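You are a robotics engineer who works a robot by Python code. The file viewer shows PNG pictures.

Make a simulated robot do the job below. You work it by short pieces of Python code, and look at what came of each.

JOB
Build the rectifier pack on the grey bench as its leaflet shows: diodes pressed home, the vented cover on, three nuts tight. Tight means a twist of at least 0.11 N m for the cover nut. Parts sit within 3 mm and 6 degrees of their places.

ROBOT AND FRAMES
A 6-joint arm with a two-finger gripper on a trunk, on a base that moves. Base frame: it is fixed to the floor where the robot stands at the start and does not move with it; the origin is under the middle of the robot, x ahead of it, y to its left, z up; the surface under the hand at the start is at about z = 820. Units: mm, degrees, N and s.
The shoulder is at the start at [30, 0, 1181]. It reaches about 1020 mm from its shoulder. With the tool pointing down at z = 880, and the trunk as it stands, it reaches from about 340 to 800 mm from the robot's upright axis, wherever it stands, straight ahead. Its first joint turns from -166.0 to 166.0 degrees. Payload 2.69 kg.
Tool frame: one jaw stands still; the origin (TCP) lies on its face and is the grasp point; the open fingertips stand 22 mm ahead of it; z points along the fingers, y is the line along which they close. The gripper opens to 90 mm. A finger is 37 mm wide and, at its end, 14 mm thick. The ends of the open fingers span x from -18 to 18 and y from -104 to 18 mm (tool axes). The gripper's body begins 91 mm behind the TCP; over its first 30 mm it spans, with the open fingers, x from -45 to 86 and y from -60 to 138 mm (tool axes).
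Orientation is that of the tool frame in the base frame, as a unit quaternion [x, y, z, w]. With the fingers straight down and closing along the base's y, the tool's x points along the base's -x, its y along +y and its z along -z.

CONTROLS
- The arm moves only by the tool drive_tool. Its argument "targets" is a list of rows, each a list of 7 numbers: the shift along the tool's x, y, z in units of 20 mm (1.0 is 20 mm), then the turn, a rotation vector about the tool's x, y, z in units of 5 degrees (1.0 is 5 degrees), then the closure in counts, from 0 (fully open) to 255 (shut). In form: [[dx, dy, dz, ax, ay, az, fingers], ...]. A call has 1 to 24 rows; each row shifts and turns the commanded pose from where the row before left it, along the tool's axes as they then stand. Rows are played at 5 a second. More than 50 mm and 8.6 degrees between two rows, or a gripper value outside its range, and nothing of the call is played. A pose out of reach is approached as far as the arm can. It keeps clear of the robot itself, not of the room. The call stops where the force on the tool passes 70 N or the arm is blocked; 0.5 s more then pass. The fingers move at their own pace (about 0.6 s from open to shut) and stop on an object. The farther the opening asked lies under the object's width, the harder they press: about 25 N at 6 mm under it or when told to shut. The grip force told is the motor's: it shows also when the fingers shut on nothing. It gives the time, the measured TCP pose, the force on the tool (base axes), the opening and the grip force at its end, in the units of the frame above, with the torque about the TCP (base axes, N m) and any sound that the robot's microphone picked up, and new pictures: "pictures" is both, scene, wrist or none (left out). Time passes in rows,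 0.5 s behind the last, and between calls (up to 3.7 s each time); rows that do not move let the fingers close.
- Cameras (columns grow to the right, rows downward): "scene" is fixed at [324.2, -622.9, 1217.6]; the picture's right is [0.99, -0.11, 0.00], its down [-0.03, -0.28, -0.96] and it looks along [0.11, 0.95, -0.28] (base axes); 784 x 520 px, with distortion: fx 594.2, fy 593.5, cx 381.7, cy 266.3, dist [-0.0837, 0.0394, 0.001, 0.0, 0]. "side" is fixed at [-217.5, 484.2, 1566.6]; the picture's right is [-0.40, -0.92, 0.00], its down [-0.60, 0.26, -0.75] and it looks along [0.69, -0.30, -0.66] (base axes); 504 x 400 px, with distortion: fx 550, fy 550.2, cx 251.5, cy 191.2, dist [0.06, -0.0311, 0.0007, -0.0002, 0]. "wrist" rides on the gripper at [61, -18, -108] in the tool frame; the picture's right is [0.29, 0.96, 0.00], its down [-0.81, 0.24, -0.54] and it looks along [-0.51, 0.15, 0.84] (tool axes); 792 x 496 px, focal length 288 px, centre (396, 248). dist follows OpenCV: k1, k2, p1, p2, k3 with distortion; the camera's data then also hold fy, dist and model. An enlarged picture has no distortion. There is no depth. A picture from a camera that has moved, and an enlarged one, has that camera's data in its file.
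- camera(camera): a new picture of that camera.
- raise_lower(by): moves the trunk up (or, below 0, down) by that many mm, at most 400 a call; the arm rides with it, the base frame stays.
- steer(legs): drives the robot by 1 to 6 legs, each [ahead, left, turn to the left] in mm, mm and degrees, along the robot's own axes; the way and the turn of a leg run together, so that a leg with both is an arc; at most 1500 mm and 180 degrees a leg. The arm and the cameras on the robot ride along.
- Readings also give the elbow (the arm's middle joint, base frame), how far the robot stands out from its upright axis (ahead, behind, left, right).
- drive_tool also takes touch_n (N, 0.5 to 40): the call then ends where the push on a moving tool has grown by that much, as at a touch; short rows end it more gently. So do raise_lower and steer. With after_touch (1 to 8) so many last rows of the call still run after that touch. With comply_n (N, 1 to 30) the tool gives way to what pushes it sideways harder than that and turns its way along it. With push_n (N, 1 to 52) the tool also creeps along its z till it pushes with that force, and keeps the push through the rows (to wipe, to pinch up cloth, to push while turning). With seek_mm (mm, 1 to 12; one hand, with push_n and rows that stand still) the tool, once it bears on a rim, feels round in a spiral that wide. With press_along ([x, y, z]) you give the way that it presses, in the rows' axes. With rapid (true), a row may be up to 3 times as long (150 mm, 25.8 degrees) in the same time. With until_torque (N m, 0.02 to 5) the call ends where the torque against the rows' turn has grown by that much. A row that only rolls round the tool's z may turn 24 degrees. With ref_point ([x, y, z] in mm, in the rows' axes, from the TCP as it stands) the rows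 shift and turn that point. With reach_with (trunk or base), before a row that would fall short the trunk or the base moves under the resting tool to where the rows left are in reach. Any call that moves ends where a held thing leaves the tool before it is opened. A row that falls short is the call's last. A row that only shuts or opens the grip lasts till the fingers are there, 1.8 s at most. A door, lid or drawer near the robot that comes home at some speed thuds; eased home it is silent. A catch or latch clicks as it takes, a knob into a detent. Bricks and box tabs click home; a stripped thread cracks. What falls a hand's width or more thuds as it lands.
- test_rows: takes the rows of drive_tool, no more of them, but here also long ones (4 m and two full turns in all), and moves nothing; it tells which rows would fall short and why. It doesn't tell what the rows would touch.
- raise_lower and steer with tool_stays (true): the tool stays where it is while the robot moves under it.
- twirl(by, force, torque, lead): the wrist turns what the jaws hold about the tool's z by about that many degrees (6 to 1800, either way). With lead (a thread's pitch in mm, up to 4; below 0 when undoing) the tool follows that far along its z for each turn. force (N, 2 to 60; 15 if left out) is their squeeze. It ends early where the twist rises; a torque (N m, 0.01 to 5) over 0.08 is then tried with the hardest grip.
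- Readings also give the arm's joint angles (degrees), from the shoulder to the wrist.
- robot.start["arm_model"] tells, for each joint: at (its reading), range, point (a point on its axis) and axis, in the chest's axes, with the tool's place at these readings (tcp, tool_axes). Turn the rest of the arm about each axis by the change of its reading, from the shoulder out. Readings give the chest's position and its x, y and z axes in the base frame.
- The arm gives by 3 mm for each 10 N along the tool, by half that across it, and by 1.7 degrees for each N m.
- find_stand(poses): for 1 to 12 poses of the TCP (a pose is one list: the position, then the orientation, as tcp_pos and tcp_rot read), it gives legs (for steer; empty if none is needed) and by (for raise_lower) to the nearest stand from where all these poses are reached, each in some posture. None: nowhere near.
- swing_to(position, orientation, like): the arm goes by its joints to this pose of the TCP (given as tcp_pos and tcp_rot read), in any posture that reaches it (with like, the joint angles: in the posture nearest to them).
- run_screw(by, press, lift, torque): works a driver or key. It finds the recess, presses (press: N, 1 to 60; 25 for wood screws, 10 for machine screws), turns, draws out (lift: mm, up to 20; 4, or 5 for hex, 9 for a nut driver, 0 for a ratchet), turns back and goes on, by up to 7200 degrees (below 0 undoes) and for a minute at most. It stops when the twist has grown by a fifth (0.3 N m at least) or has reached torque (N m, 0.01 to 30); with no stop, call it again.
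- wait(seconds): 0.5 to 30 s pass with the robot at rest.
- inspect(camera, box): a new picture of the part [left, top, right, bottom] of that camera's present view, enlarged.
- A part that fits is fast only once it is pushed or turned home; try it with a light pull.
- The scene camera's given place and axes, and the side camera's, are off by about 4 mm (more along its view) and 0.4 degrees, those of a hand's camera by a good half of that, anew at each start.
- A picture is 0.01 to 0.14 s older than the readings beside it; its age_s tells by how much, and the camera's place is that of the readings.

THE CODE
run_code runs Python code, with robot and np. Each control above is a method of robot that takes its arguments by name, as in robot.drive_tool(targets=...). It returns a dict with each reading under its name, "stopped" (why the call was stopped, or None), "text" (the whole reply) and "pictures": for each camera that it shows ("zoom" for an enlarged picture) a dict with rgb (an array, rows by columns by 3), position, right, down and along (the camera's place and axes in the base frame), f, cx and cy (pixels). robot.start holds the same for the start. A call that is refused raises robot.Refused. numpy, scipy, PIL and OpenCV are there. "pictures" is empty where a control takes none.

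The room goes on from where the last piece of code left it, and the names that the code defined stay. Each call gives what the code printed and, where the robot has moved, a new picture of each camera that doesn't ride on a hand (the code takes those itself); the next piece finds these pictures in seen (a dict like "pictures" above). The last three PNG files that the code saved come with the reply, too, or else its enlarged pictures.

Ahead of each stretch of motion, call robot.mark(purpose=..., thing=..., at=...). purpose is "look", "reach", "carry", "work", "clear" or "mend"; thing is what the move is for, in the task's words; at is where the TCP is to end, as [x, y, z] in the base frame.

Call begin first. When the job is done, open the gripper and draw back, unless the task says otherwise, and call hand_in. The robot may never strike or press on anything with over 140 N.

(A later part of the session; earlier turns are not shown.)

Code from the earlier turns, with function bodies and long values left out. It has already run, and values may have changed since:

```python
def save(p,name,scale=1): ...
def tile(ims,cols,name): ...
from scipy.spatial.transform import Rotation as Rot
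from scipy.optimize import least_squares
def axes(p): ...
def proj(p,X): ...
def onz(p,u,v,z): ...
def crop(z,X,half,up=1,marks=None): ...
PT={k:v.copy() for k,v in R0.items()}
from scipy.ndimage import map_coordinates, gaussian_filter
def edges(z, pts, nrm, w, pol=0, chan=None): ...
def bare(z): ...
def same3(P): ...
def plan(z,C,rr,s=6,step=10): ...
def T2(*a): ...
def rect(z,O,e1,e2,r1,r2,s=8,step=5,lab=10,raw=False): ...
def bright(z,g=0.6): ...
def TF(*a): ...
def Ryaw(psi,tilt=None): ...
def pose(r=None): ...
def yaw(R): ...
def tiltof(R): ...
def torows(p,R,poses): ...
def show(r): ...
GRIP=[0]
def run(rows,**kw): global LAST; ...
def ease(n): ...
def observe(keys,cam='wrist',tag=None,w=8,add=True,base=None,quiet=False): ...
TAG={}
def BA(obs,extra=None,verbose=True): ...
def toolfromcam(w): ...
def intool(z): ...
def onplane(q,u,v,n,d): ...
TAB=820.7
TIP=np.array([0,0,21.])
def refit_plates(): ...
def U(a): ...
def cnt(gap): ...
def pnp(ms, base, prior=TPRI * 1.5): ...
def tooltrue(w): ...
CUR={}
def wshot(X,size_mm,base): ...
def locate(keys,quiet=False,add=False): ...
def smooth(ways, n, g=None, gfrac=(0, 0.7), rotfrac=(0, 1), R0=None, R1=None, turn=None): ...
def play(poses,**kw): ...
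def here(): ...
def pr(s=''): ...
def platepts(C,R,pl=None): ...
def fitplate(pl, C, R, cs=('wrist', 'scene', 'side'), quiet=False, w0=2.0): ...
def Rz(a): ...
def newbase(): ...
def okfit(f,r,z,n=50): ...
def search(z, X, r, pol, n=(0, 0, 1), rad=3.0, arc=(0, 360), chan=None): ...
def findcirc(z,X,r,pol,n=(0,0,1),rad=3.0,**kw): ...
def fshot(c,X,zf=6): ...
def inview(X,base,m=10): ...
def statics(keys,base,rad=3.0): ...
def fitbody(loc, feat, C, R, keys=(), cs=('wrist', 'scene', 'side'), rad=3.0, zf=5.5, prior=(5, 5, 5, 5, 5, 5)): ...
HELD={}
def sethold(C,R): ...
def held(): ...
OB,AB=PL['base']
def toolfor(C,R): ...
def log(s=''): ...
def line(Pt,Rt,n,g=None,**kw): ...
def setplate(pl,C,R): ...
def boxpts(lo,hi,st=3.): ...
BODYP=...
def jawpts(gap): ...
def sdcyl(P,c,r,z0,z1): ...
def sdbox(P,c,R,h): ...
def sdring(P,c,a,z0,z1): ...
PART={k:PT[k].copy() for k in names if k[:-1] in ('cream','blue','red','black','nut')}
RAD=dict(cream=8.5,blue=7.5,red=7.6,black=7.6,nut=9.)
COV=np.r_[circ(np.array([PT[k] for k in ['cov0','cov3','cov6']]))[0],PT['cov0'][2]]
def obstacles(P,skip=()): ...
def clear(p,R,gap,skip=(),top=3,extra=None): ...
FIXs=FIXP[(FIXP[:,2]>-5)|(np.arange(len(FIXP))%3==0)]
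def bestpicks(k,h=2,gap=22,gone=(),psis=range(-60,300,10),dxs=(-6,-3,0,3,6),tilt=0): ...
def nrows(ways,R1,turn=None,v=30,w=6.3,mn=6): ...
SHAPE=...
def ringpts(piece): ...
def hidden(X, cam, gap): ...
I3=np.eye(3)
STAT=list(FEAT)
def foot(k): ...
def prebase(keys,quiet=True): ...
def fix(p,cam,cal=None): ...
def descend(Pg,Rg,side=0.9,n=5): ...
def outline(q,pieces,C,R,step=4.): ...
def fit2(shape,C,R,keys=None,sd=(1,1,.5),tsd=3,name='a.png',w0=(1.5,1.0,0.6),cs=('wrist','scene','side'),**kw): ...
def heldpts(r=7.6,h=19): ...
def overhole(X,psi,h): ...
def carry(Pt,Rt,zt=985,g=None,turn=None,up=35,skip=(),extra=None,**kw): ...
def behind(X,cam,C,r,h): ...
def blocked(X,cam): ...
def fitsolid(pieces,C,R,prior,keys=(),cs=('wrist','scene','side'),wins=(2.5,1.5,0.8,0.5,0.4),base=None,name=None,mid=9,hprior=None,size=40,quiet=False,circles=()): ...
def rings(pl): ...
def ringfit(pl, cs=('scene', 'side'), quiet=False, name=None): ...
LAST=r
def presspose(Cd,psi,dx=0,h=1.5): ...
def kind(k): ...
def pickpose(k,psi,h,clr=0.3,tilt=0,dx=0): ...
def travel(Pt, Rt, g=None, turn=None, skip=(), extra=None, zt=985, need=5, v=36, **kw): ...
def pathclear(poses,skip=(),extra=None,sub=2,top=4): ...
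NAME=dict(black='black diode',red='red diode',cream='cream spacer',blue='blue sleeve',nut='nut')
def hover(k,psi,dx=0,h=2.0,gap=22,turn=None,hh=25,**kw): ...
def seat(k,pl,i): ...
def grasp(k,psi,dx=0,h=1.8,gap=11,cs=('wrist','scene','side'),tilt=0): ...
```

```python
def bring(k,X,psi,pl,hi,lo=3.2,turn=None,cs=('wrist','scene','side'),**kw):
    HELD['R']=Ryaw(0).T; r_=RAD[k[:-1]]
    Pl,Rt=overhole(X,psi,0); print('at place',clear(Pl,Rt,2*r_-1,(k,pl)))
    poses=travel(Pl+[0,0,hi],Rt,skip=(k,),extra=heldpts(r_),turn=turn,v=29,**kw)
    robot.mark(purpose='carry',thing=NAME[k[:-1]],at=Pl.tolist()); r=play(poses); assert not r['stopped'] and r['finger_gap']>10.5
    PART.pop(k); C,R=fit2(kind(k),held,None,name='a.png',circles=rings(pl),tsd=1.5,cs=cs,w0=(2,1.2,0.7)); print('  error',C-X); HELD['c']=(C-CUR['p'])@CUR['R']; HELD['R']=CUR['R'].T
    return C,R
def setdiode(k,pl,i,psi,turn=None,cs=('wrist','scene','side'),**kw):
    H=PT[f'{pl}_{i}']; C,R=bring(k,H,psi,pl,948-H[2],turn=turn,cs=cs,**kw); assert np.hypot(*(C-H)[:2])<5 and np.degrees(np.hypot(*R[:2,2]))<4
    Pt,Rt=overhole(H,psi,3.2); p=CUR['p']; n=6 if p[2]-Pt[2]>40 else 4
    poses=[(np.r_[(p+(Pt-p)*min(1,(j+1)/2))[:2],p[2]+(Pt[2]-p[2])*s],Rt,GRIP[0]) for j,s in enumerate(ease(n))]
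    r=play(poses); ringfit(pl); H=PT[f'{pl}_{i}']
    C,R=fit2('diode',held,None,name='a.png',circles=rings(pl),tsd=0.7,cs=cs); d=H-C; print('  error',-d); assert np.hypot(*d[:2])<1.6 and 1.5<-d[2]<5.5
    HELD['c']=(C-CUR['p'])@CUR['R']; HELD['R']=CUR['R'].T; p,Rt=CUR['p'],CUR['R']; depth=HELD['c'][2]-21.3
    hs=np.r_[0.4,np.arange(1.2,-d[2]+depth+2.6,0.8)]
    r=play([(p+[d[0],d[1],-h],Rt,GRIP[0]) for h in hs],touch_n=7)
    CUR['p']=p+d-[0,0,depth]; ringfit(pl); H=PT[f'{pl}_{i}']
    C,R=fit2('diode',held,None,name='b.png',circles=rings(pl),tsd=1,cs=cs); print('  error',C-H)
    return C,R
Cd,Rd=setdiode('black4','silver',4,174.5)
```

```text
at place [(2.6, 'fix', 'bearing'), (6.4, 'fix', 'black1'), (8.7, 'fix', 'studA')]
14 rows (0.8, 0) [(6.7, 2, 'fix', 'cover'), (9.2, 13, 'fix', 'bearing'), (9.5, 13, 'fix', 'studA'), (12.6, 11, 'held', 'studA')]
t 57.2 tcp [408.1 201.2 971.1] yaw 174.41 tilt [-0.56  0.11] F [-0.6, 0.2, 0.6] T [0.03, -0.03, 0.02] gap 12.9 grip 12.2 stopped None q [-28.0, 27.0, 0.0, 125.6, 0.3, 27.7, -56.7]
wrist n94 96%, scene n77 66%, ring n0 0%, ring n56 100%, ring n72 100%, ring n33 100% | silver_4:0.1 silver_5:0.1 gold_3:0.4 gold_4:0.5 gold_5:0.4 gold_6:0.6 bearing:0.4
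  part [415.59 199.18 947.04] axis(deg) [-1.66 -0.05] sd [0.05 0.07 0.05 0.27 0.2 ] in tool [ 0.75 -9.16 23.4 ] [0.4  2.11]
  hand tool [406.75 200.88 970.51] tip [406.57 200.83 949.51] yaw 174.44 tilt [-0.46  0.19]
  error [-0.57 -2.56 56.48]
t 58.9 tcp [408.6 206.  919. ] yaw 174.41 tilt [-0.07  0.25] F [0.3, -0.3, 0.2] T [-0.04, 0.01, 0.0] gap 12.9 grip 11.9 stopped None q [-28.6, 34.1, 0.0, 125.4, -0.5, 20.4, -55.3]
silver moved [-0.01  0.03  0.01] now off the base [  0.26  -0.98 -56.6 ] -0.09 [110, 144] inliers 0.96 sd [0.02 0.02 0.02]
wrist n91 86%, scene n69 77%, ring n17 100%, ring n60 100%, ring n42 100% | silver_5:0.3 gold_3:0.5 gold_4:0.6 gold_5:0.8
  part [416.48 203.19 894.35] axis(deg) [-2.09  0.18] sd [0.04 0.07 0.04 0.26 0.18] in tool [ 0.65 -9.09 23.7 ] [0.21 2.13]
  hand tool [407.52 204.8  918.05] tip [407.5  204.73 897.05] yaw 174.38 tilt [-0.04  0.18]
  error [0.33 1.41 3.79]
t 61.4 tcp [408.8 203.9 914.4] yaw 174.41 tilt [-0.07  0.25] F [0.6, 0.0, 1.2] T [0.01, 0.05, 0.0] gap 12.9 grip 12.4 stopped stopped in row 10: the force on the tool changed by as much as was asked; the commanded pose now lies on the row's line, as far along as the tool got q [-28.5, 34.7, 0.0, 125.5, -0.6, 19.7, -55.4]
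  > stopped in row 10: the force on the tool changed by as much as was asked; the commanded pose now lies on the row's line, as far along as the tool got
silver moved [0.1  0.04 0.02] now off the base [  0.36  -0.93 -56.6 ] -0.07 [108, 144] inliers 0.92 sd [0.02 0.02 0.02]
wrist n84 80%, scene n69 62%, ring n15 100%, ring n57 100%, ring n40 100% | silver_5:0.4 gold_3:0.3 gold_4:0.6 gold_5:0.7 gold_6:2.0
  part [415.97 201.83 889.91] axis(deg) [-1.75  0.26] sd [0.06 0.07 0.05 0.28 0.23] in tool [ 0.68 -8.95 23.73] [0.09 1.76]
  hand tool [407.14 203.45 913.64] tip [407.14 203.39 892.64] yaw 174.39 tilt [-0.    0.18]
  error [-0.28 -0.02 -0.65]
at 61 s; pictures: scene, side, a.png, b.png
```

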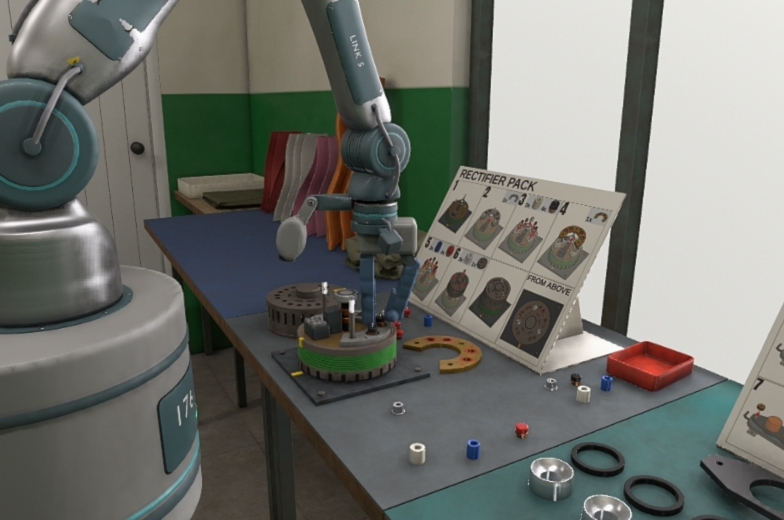

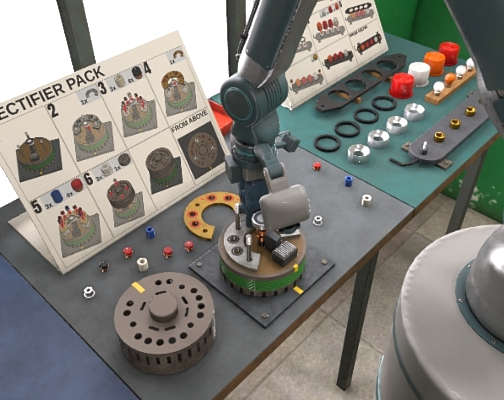

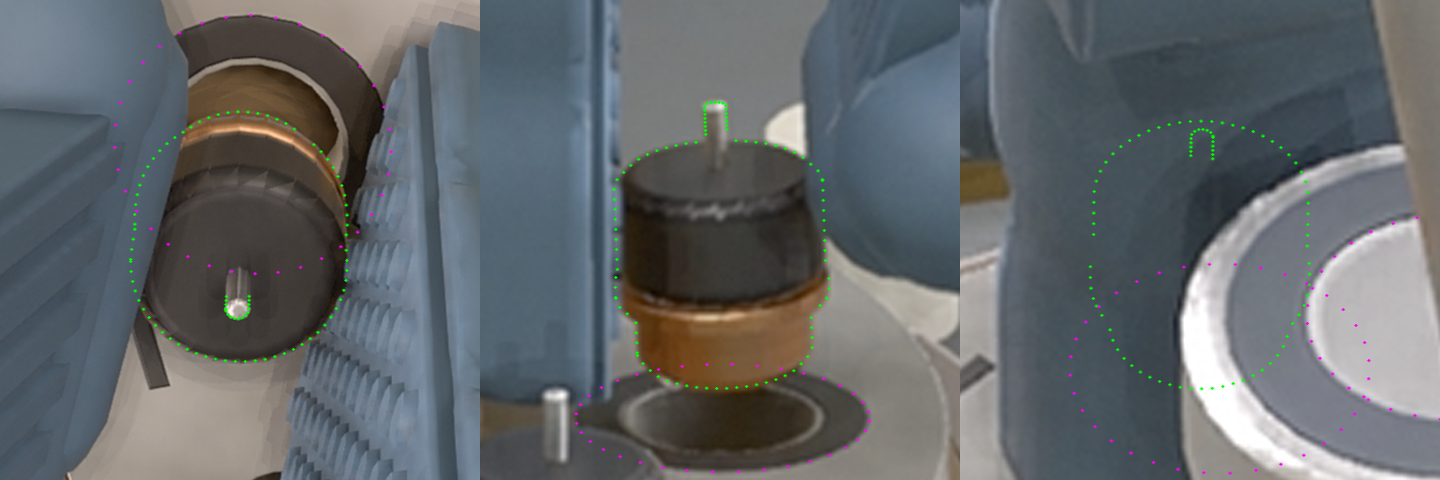

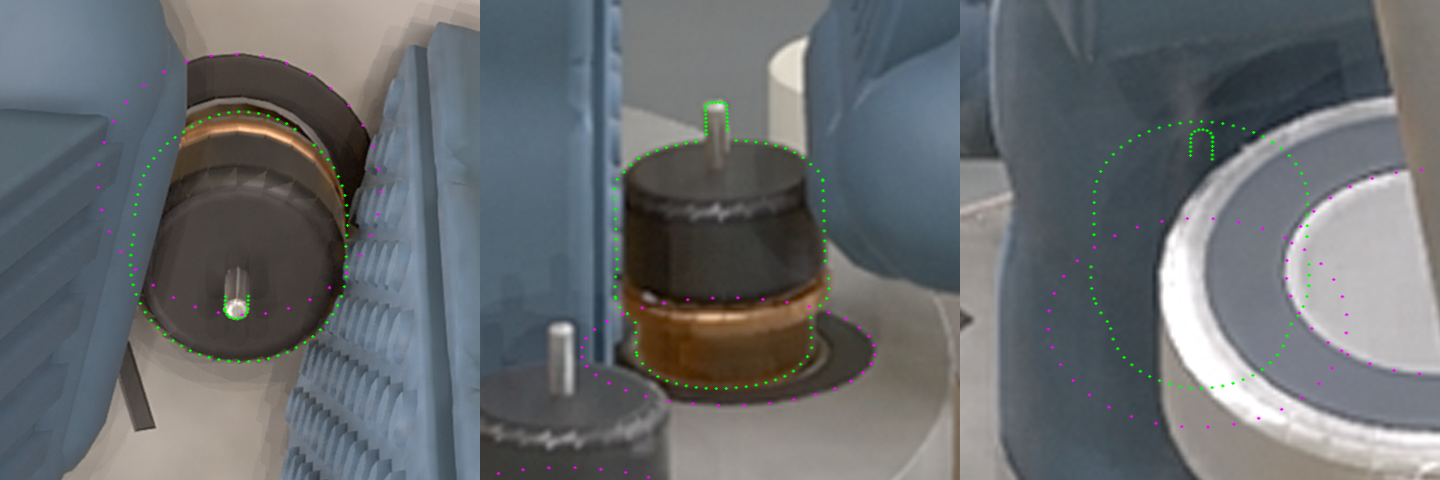

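```python
def pressdiode(k,pl,i,psi,dx=0,cs=('wrist','scene','side'),force=30):
    p,R=CUR['p'],CUR['R']; y=R[:,1]; H=PT[f'{pl}_{i}']; g=cnt(21); C0=H-[0,0,0.5]
    Pp,Rp=presspose(C0,psi,dx); zt=Pp[2]+0.8-p[2]
    robot.mark(purpose='work',thing=NAME[k[:-1]],at=(Pp-[0,0,6]).tolist())
    r=play([(p,R,g),(p,R,g),(p+0.7*y+[0,0,2],R,g),(p+0.7*y+[0,0,zt*0.6],R,g),(p+0.5*y+[0,0,zt],R,g),((p+Pp)/2*[1,1,0]+[0,0,Pp[2]+0.8],Rp,g),(Pp,Rp,g)])
    ringfit(pl,quiet=True); H=PT[f'{pl}_{i}']
    C,Rd=fit2('diode',H-[0,0,0.5],I3,name='a.png',circles=rings(pl),tsd=1,sd=(.4,.4,.6),cs=cs); e=C-H; print('  stands',e)
    assert np.hypot(*e[:2])<0.9 and abs(e[2]+0.5)<1 and np.degrees(np.hypot(*Rd[:2,2]))<5
    p,R=CUR['p'],CUR['R']; t=(H-p)@R; s=R@[0,t[1]+3.7,0]; s[2]=0; s=s if abs(t[1]+3.7)>0.5 else s*0
    r=play([(p+s-[0,0,h],R,g) for h in np.r_[0.5,np.arange(2,24,1.6)]],touch_n=force); CUR['p']=p+s-[0,0,6]
    ringfit(pl,quiet=True); H=PT[f'{pl}_{i}']
    C,Rd=fit2('seated',H-[0,0,5],I3,name='s.png',circles=rings(pl),tsd=0.3,sd=(.2,.2,1),w0=(0.8,0.6),cs=cs); print('SEATED',k,C-H,'snap' in r['text']); PART[k]=np.r_[H[:2],H[2]-5+19.1]
    assert 'snap' in r['text']
pressdiode('black4','silver',4,174.5)
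```

```text
t 63.3 tcp [414.6 203.  927.4] yaw 175.06 tilt [-0.01 -0.16] F [-0.4, 0.0, 0.0] T [-0.01, 0.01, -0.01] gap 19.7 grip 0.2 stopped None q [-27.7, 33.1, 0.0, 125.0, 0.5, 21.7, -57.8]
wrist n83 84%, scene n80 60%, ring n30 100%, ring n56 100%, ring n48 100% | silver_5:0.6 gold_4:0.3 gold_5:0.8 gold_6:1.6 bearing:0.1
  part [416.35 201.86 890.  ] axis(deg) [ 0.5 -1.6] sd [0.05 0.06 0.05 0.27 0.2 ] in tool [ 0.03 -2.92 37.08] [ 1.35 -0.6 ]
  hand tool [413.46 202.02 927.08] tip [413.46 202.09 906.08] yaw 174.96 tilt [-0.04 -0.2 ]
  stands [ 0.06  0.01 -0.56]
t 66.4 tcp [413.7 203.8 921.6] yaw 174.89 tilt [ 0.07 -0.25] F [1.2, 0.8, 4.5] T [0.06, -0.01, 0.01] gap 19.7 grip 0.0 stopped stopped in row 13: the force on the tool changed by as much as was asked; the commanded pose now lies on the row's line, as far along as the tool got q [-27.8, 33.9, 0.0, 124.9, 0.6, 20.9, -57.8]
  > heard: snap
  > stopped in row 13: the force on the tool changed by as much as was asked; the commanded pose now lies on the row's line, as far along as the tool got
wrist n88 75%, scene n59 64%, ring n29 100%, ring n55 100%, ring n51 100% | silver_5:0.4 gold_5:1.2 bearing:0.1
  part [416.34 202.24 885.68] axis(deg) [-0.31 -0.43] sd [0.05 0.07 0.05 0.24 0.2 ] in tool [ 0.45 -2.71 35.45] [0.12 0.31]
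  hand tool [413.68 202.72 921.13] tip [413.68 202.84 900.13] yaw 174.89 tilt [-0.04 -0.34]
SEATED black4 [ 0.    0.35 -4.88] True
at 66 s; pictures: scene, side, a.png, s.png
```

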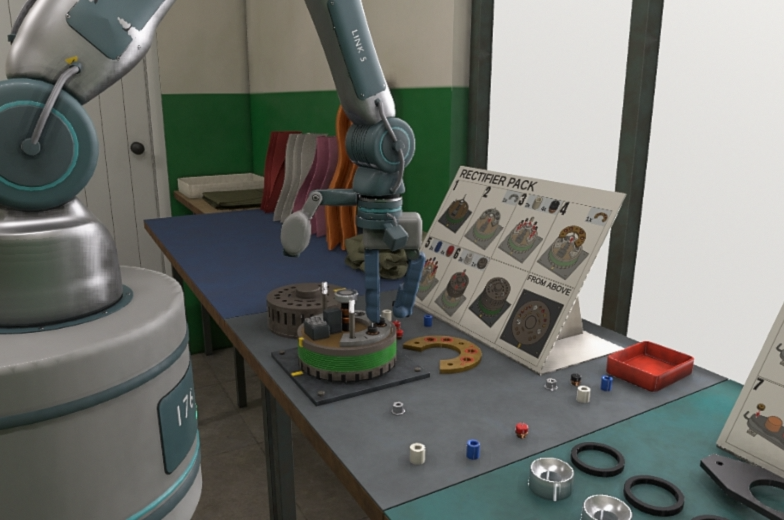

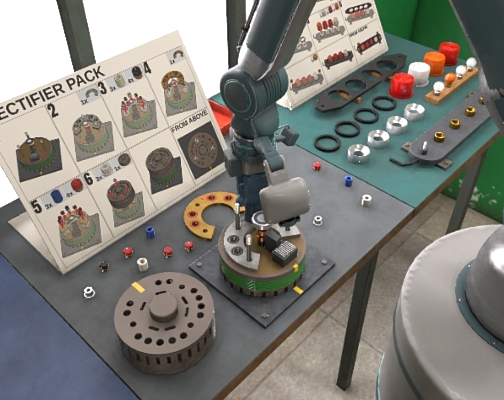

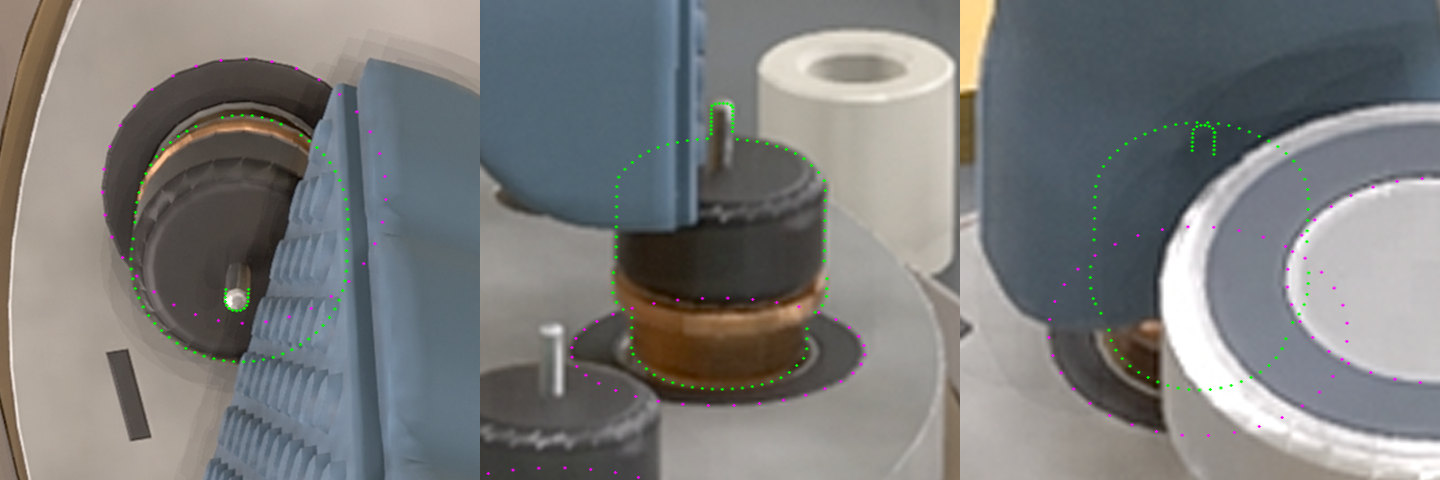

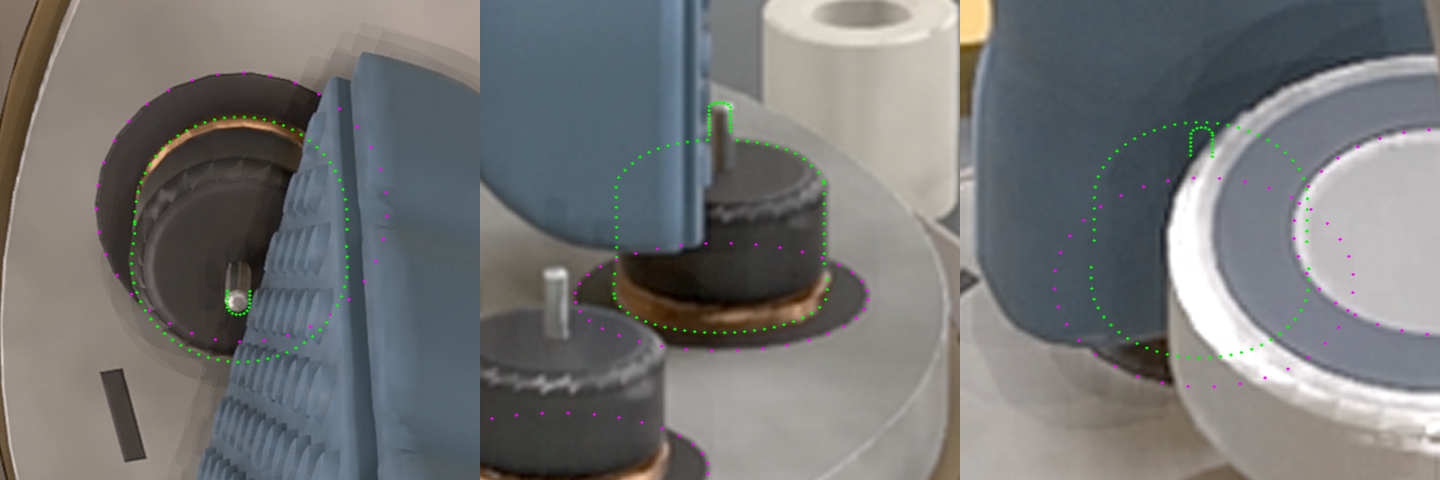

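```python
def presspose(Cd,psi,dx=0,h=1.5):
    R=Ryaw(psi); return Cd+[0,0,14.1+h]-R@np.array([dx,-4.2,21.3]),R
import inspect as _i
_obst=obstacles
def obstacles(P,skip=()):
    o=_obst(P,skip)
    for k,X in PART.items():
        if k in o and k.startswith('nut'): o[k]=float(np.minimum(sdcyl(P,X,7.5,X[2]-11.2,X[2]),sdcyl(P,X,9,X[2]-11.2,X[2]-9.8)).min())
    return o
for psi in (195,200,205,210,215):
    for dx in (-3,0,3):
        print(psi,dx,clear(*pickpose('black2',psi,1.3,dx=dx),20,('black2',),3))
for psi,i in [(245.5,2),(277.5,1)]:
  for dx in (-3,0,3):
    HELD['c']=np.array([dx,-8.8,22.4]); PART['tmp_']=None; PART.pop('tmp_')
    j=3-i; PART['black9']=PT[f'silver_{j}']+[0,0,14.1]
    print('place',i,dx,clear(*overhole(PT[f'silver_{i}'],psi,-0.6),14,('silver',),3)); PART.pop('black9')
```

```text
195 -3 [(-1.3, 'jaw', 'blue2'), (2.7, 'fix', 'nut2'), (13.7, 'fix', 'cream2')]
195 0 [(1.3, 'jaw', 'blue2'), (2.7, 'fix', 'nut2'), (15.4, 'body', 'leaflet')]
195 3 [(2.7, 'fix', 'nut2'), (3.8, 'jaw', 'blue2'), (13.0, 'body', 'leaflet')]
200 -3 [(-0.4, 'jaw', 'blue2'), (2.2, 'fix', 'nut2'), (11.6, 'fix', 'cream2')]
200 0 [(2.2, 'fix', 'nut2'), (2.4, 'jaw', 'blue2'), (13.9, 'body', 'leaflet')]
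200 3 [(2.2, 'fix', 'nut2'), (5.4, 'jaw', 'blue2'), (10.9, 'body', 'leaflet')]
205 -3 [(1.3, 'fix', 'nut2'), (1.3, 'jaw', 'blue2'), (9.2, 'fix', 'cream2')]
205 0 [(1.3, 'fix', 'nut2'), (4.2, 'jaw', 'blue2'), (10.3, 'body', 'leaflet')]
205 3 [(1.3, 'fix', 'nut2'), (7.1, 'jaw', 'blue2'), (7.3, 'body', 'leaflet')]
210 -3 [(0.2, 'fix', 'nut2'), (2.9, 'jaw', 'blue2'), (7.0, 'fix', 'cream2')]
210 0 [(0.2, 'fix', 'nut2'), (5.8, 'body', 'leaflet'), (5.9, 'jaw', 'blue2')]
210 3 [(0.2, 'fix', 'nut2'), (2.9, 'body', 'leaflet'), (8.9, 'jaw', 'blue2')]
215 -3 [(-0.2, 'fix', 'nut2'), (4.6, 'body', 'leaflet'), (5.1, 'jaw', 'blue2')]
215 0 [(-0.2, 'fix', 'nut2'), (1.7, 'body', 'leaflet'), (8.0, 'jaw', 'blue2')]
215 3 [(-1.3, 'body', 'leaflet'), (-0.2, 'fix', 'nut2'), (10.9, 'fix', 'cream2')]
place 2 -3 [(-0.8, 'fix', 'studA'), (1.1, 'fix', 'bearing'), (3.4, 'fix', 'black9')]
place 2 0 [(0.4, 'fix', 'black9'), (1.1, 'fix', 'bearing'), (2.1, 'fix', 'studA')]
place 2 3 [(-2.6, 'fix', 'black9'), (1.1, 'fix', 'bearing'), (5.1, 'fix', 'studA')]
place 1 -3 [(-2.6, 'fix', 'black9'), (0.8, 'fix', 'bearing'), (6.3, 'fix', 'studC')]
place 1 0 [(0.4, 'fix', 'black9'), (0.8, 'fix', 'bearing'), (3.3, 'fix', 'studC')]
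place 1 3 [(0.3, 'fix', 'studC'), (0.8, 'fix', 'bearing'), (3.4, 'fix', 'black9')]
at 66 s; pictures: none, as the robot has not moved
```

```python
hover('black2',197,dx=2.5,h=1.3,gap=20,v=29,hh=27)
save(CUR['base'],'b.png')
```

```text
at pick [(2.5, 'fix', 'nut2'), (3.9, 'jaw', 'blue2'), (12.7, 'body', 'leaflet')]
14 rows (0.5, 0) [(1.0, 0, 'fix', 'black4'), (8.8, 0, 'fix', 'black1'), (9.3, 0, 'fix', 'studA'), (11.3, 0, 'fix', 'bearing')]
t 69.7 tcp [682.7 109.1 870.7] yaw 196.83 tilt [0.02 0.41] F [-0.7, -0.3, 0.6] T [-0.01, 0.04, -0.02] gap 19.7 grip 0.0 stopped None q [-9.6, 59.3, 0.0, 76.8, -0.4, 43.5, -97.0]
wrist n132 87%, scene n68 60%, side n25 52% | 
  part [693.07 110.86 820.89] axis(deg) [0.   0.01] sd [0.04 0.06 0.04 0.05 0.05] in tool [ -1.12 -12.39  50.31] [ 0.3  -0.07]
  hand tool [681.42 106.42 871.19] tip [681.47 106.32 850.19] yaw 196.96 tilt [0.07 0.3 ]
  moved [0.07 0.03 0.07] off aim [-2.15 -4.15  1.19]
at 70 s; pictures: scene, side, a.png, b.png
```

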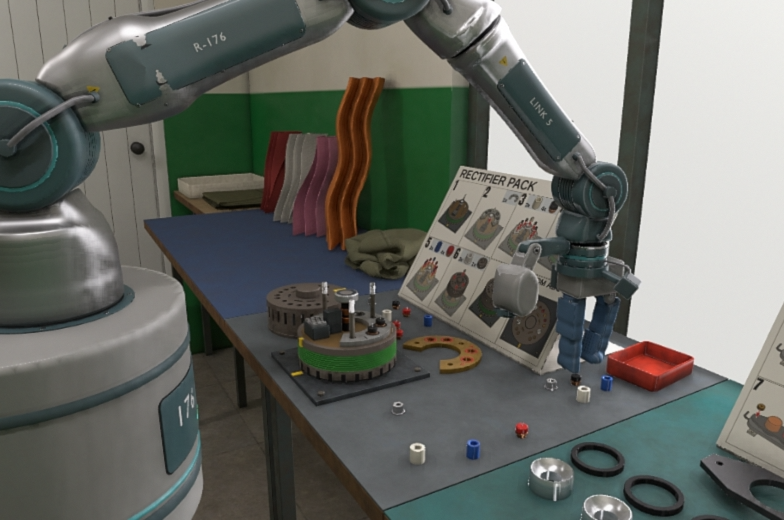

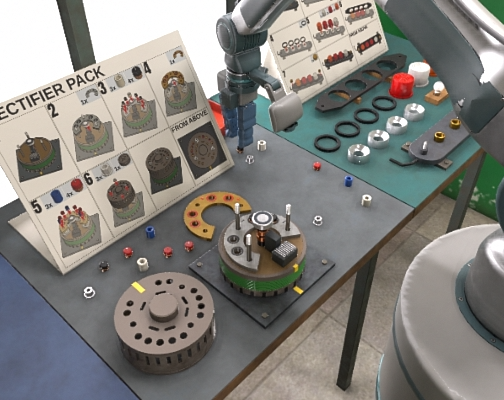

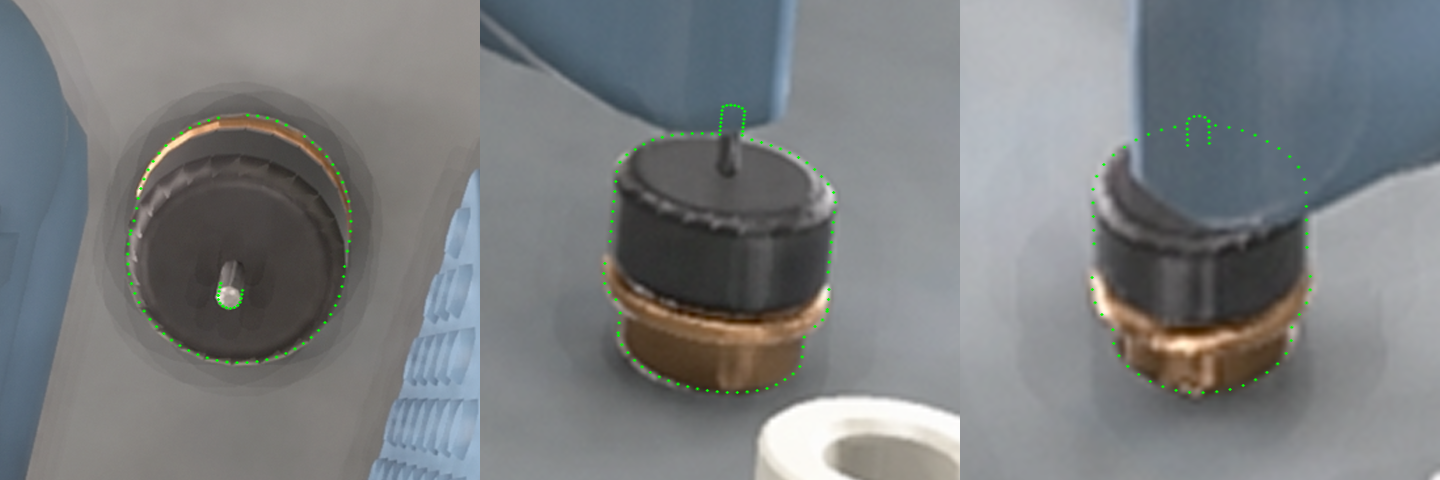

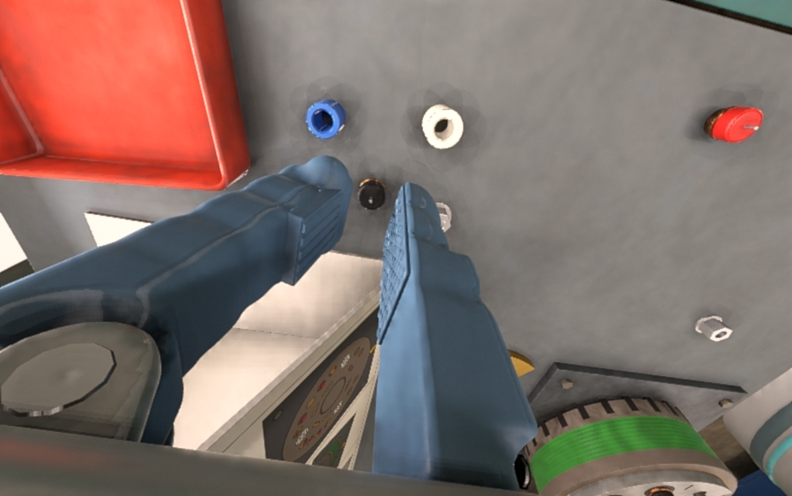

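```python
def settle(k,psi,dx,h,cs=('wrist','scene','side'),hh=19.5):
    Pg,Rg=pickpose(k,psi,h,dx=dx); Pg=Pg+0.7*Rg[:,1]
    if np.hypot(*(Pg-CUR['p'])[:2])>1.8:
        r=line(Pg+[0,0,hh],Rg,3)
        C,R=fit2(kind(k),foot(k),I3,sd=(.2,.2,.05),tsd=0.05,name='a.png',w0=(2,1.2,0.7),cs=cs); print('  off aim',CUR['p']-Pg-[0,0,hh])
settle('black2',197,2.5,1.3)
Cd,Rd=grasp('black2',197,dx=2.5,h=1.3)
```

```text
t 70.5 tcp [684.7 112.4 860.9] yaw 196.83 tilt [ 0.34 -0.11] F [-0.5, -0.1, 0.2] T [0.0, -0.01, 0.01] gap 19.7 grip 0.0 stopped None q [-9.8, 60.4, 0.0, 76.1, 0.2, 43.1, -97.3]
wrist n128 90%, scene n53 70% | 
  part [693.13 110.97 820.84] axis(deg) [0.01 0.01] sd [0.06 0.11 0.05 0.05 0.05] in tool [ 2.61 -9.39 41.59] [-0.15 -0.2 ]
  hand tool [683.29 110.58 862.41] tip [683.34 110.66 841.41] yaw 196.95 tilt [ 0.2  -0.14]
  off aim [ 0.32  0.2  -0.09]
t 71.9 tcp [685.2 114.4 842.7] yaw 196.92 tilt [-0.14  0.39] F [0.8, 0.3, 0.8] T [-0.02, 0.0, 0.0] gap 19.7 grip 0.0 stopped None q [-9.9, 62.6, 0.0, 74.9, -0.5, 42.3, -96.6]
wrist n85 62%, scene n26 69% | 
  part [693.2  111.53 820.84] axis(deg) [0.01 0.01] sd [0.09 0.17 0.05 0.1  0.1 ] in tool [ 3.27 -8.85 20.22] [0.35 0.05]
  hand tool [683.76 112.2  841.05] tip [683.78 112.07 820.05] yaw 197.00 tilt [-0.07  0.36]
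  to go (tool) [ 0.91  0.07 -1.94]
t 73.0 tcp [686.6 114.  847.5] yaw 196.93 tilt [0.11 0.34] F [0.2, -0.4, 4.3] T [0.04, -0.03, -0.03] gap 10.1 grip 1.0 stopped None q [-10.0, 62.3, 0.0, 74.9, -0.5, 42.5, -96.6]
  > mean force: [0.46, -0.04, 3.87]
wrist n61 84%, scene n13 54% | 
  part [693.36 112.4  820.87] axis(deg) [ 2.94 -1.29] sd [0.19 0.34 0.1  0.77 0.44] in tool [ 2.36 -8.73 24.68] [ 2.32 -2.47]
  hand tool [684.28 112.2  845.53] tip [684.32 112.12 824.53] yaw 196.96 tilt [0.03 0.23]
  in tool [ 2.36 -8.73 24.68] rot [-73.09  -2.32  -2.48]
at 73 s; pictures: scene, side, a.png, b.png
```

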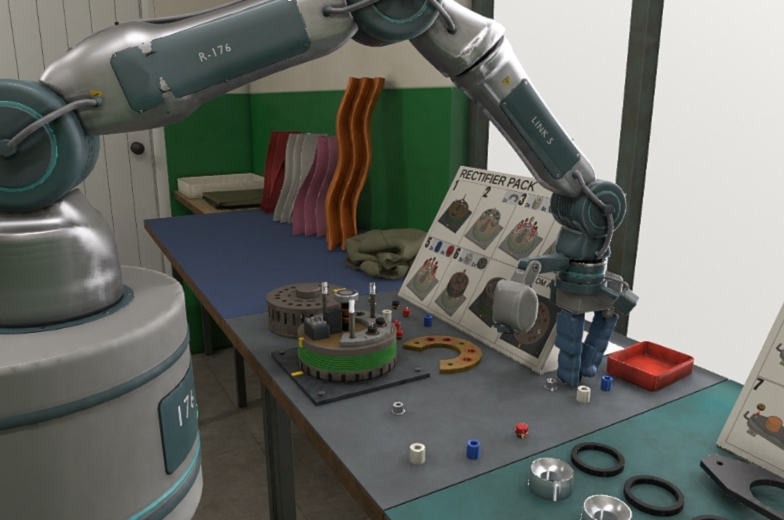

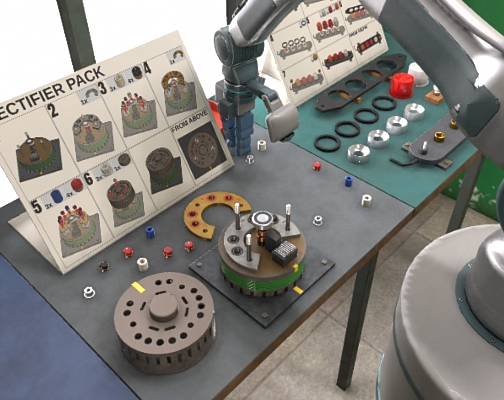

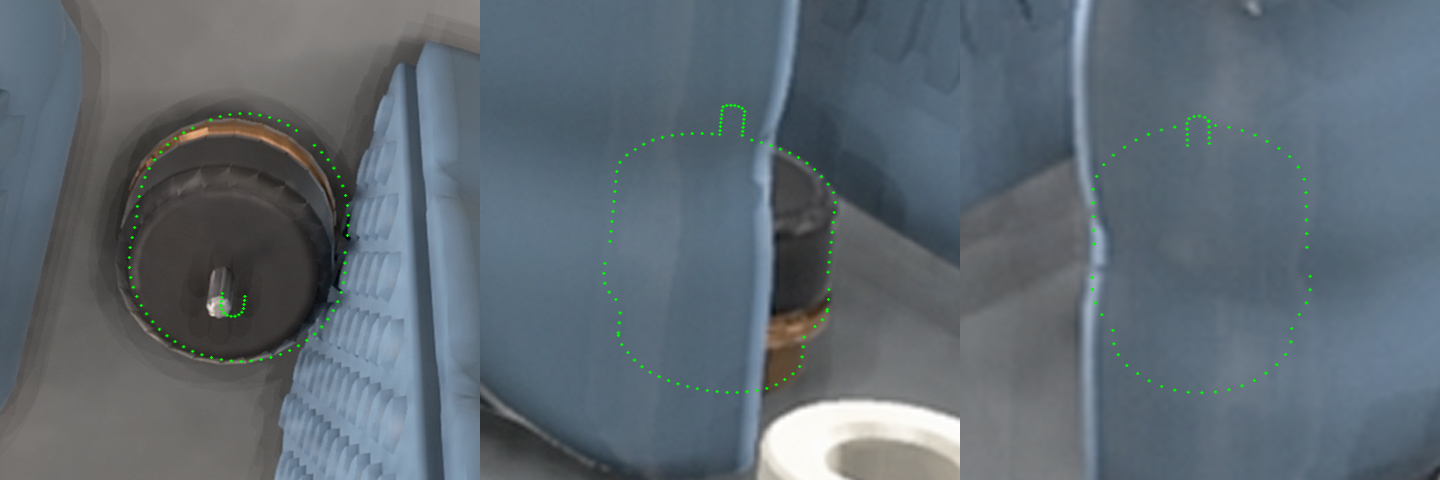

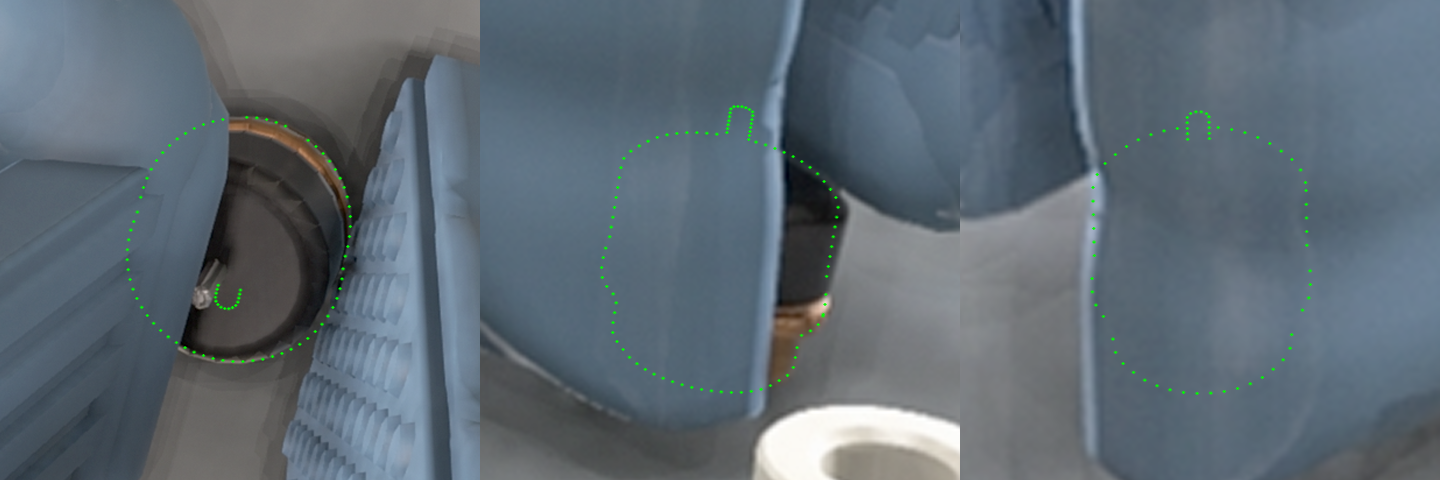

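```python
p,R=CUR['p'],CUR['R']
robot.mark(purpose='mend',thing='black diode',at=(p-[0,0,2]).tolist())
r=play([(p,R,cnt(20))]*2)
def coarse(z,pieces,C,R,rad=4.):
    # best picture shift of the solid's outline, by summed edge strength; returns the shift in pixels
    q=fix(z,z['cam']); loc,nr=outline(q,pieces,C,R,max(2.5,0.45*z['pxmm'])); X=C+loc@R.T; vis=~hidden(X,q['position'],LAST['finger_gap']+0.5); pts=proj(q,X[vis]); nr=nr[vis]
    im=z['rgb'].astype(np.float32); sg=max(1,0.13*z['pxmm']); gx=np.stack([gaussian_filter(im[...,i],sg,order=(0,1)) for i in range(3)],-1); gy=np.stack([gaussian_filter(im[...,i],sg,order=(1,0)) for i in range(3)],-1)
    w=int(rad*z['pxmm']); st=max(1,int(sg)); o=np.stack(np.meshgrid(np.arange(-w,w+1,st),np.arange(-w,w+1,st)),-1).reshape(-1,2)
    Q=np.round(pts[None]+o[:,None]).astype(int); x=np.clip(Q[...,0],0,im.shape[1]-1); y=np.clip(Q[...,1],0,im.shape[0]-1)
    G=np.linalg.norm(gx[y,x]*nr[None,:,0,None]+gy[y,x]*nr[None,:,1,None],axis=2)
    return o[np.sqrt(G).sum(1).argmax()]
INL={}
def fit2(shape,C,R,keys=None,sd=(1,1,.5),tsd=3,name='a.png',w0=None,cs=('wrist','scene','side'),expect=None,**kw):
    keys=STAT if keys is None else keys; pe=CUR['p'].copy()
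    b=prebase(keys); pieces=SHAPE[shape] if isinstance(shape,str) else shape; isheld=callable(C)
    if isheld: C,R=C()
    nst=len(statics(keys,b)); mid=kw.get('mid',9); M=C+R[:,2]*mid
    z=wshot(M,kw.get('size',40),b); q=fix(z,'wrist'); sh=coarse(z,pieces,C,R); d=onz(q,*(proj(q,M)[0]+sh),M[2])-M
    if isheld or nst>=3: C=C+d
    else: TAG[b['tag']][:3]-=axes(b)@d
    C,R=fitsolid(pieces,C,R,[*sd,.02,.02],keys,base=b,wins=(0.9,0.6,0.5),quiet=True,cs=cs,**kw)
    return fitsolid(pieces,C,R,[*sd,tsd,tsd],keys,base=b,wins=(0.45,0.35,0.3),name=name,cs=cs,**kw)
Cd,Rd=fit2('diode',foot('black2'),I3,sd=(1,1,.05),tsd=0.1,name='a.png'); log()
b=CUR['base']; tile([b,bright(fshot('scene',Cd+[0,0,10]))],2,'b.png')
```

```text
t 74.4 tcp [687.4 113.  848. ] yaw 196.93 tilt [0.27 0.37] F [3.2, -0.1, 3.4] T [0.02, -0.1, 0.0] gap 19.0 grip 0.8 stopped None q [-10.0, 62.2, 0.0, 74.7, -0.6, 42.7, -96.5]
  > mean force: [0.73, 0.06, 3.18]
wrist n51 75%, scene n32 56% | 
  part [692.38 111.74 820.83] axis(deg) [-0.  0.] sd [0.1  0.16 0.05 0.1  0.1 ] in tool [ 6.79 -6.86 28.86] [ 0.31 -0.15]
  hand tool [683.72 116.37 849.63] tip [683.81 116.27 828.63] yaw 196.93 tilt [0.15 0.31]
  true [683.72 116.37 849.63] true-cam [-1.21  1.46  1.06] true-tcp [-3.68  3.37  1.63]
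at 74 s; pictures: scene, side, a.png, b.png
```

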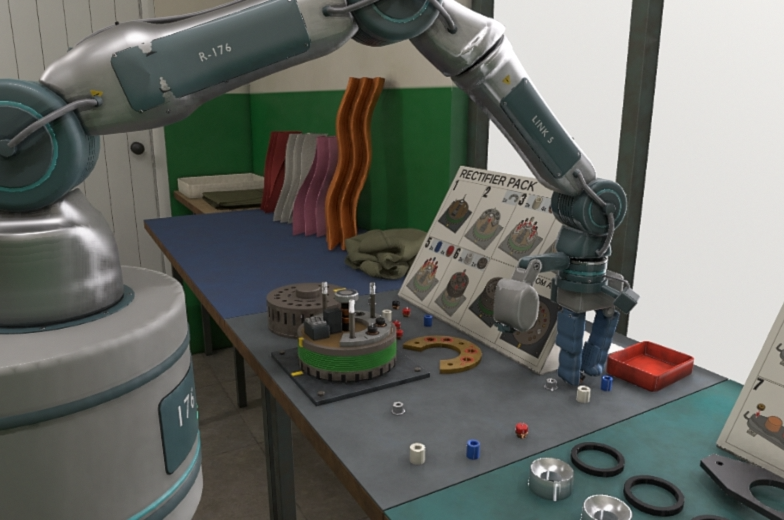

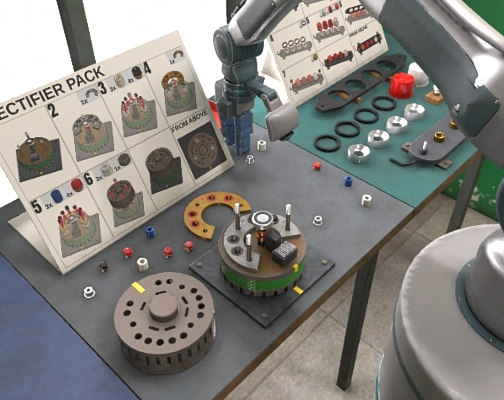

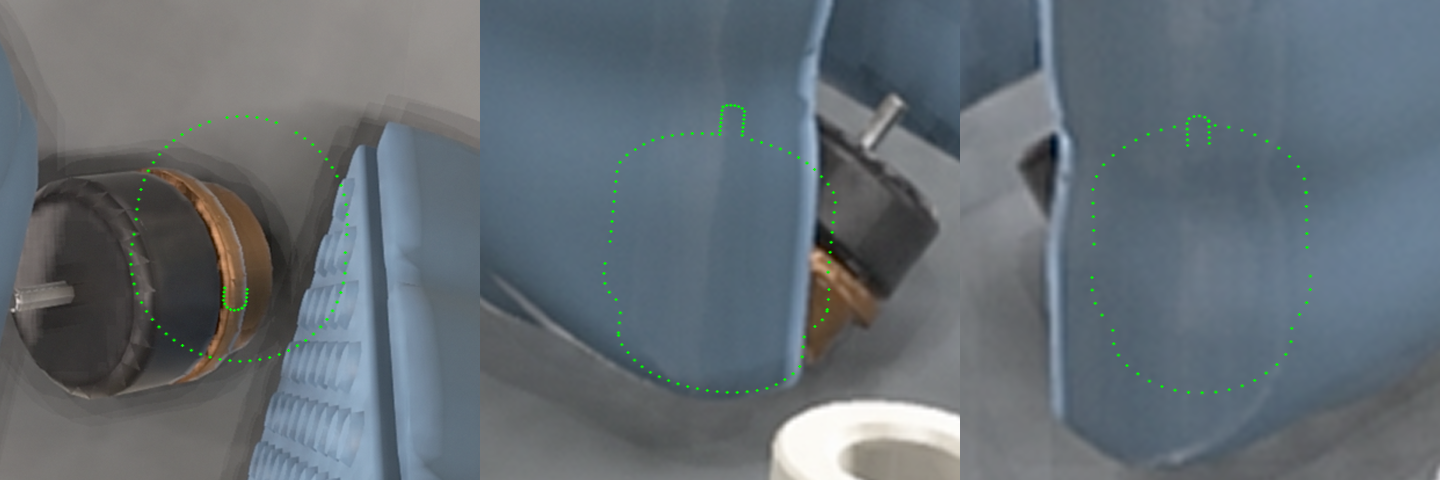

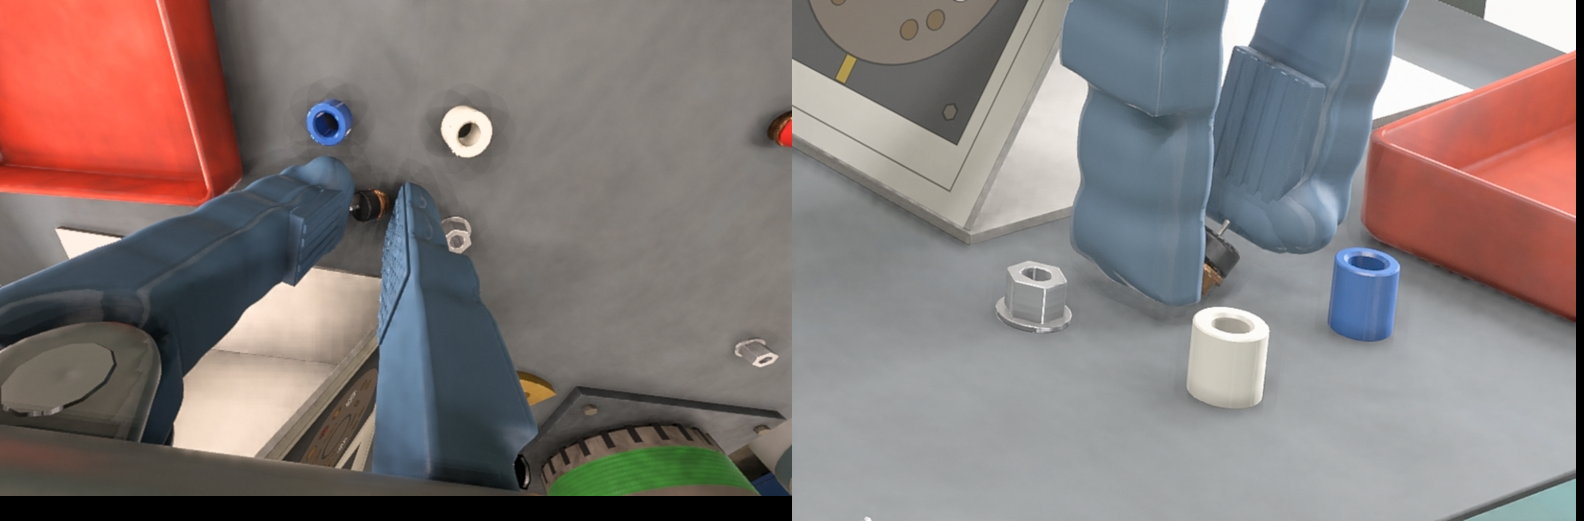

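```python
def anchors(base,skip=(),rad=3.5,maxn=4):
    # hand pose from the outlines of standing spacers and diodes in the wrist picture; returns point matches like statics()
    ms=[]; cam=fix(base,'wrist')['position']
    for k in sorted(PART,key=lambda k:np.linalg.norm(PART[k]-cam)):
        if k in skip or k.startswith('nut') or PART[k][2]>860: continue
        C=foot(k); M=C+[0,0,9]; pieces=SHAPE[kind(k)]
        if not inview(M,base,22) or np.linalg.norm(M-cam)>330: continue
        L=C+ringpts([(RAD[k[:-1]],0),(RAD[k[:-1]],17)])[::6]
        if hidden(L,cam,LAST['finger_gap']+0.5).mean()>0.15 or behind(L,cam,np.r_[OB[:2],820],76,65).any() or behind(L,cam,np.r_[COV[:2],COV[2]-55],76,56).any(): continue
        z=wshot(M,45,base); q=fix(z,'wrist'); sh=coarse(z,pieces,C,I3,rad).astype(float); loc,nr=outline(q,pieces,C,I3,max(2.5,0.45*z['pxmm'])); uv=proj(q,C+loc)
        for w in (0.6,0.4,0.3):
            off,sg=edges(z,uv+sh,nr,max(2,w*z['pxmm'])); ok=sg>3
            s=least_squares(lambda x:((nr@x-off)[ok])/z['pxmm']/0.12,[0,0],loss='cauchy'); sh=sh+s.x
        if ok.mean()>0.6 and np.mean(np.abs(s.fun)<1.5)>0.65: ms.append((M,bare(z),proj(q,M)[0]+sh,k))
        if len(ms)>=maxn: break
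    return ms
def prebase(keys,quiet=True,skip=()):
    base=newbase(); p,R=toolfromcam(base); CUR.update(p=p,R=R); st=statics(keys,base,rad=4)
    if len(st)<5: st=st+anchors(base,skip)
    if st:
        TAG[base['tag']],e,sd=pnp([m[:3] for m in st],base,prior=np.array([1.5,1.5,1.2,.12,.12,.12]))
        if not quiet: print([m[3] for m in st],TAG[base['tag']],sd,np.round(e,1).tolist())
    base['st0']=st; p,R=tooltrue(base); CUR.update(p=p,R=R); return base
b=prebase(STAT,False,skip=('black2',)); pr()
z1=wshot(PART['black2']-[0,0,10]+4*U(17),50,b); z2=fshot('scene',PART['black2']-[0,0,8])
p,R=CUR['p'],CUR['R']
tile([bright(z1),bright(z2)],2,'a.png')
save(crop(bright(z2),PART['black2']-[0,0,8]+6*U(17),90,5),'b.png')
print(proj(fix(z2,'scene'),PART['black2']-[0,0,8]+6*U(17)))
```

```text
['blue2', 'cream2'] [ 1.36 -3.05 -0.77  0.03 -0.01  0.08] [0.28 0.26 0.17 0.12 0.11 0.07] [[0.0, -0.1], [0.0, 0.1]]
 tool [685.5  111.62 847.57] tip [685.6  111.5  826.58] yaw 196.85 tilt [0.15 0.39]
[[408.72 255.12]]
at 74 s; pictures: a.png, b.png
```

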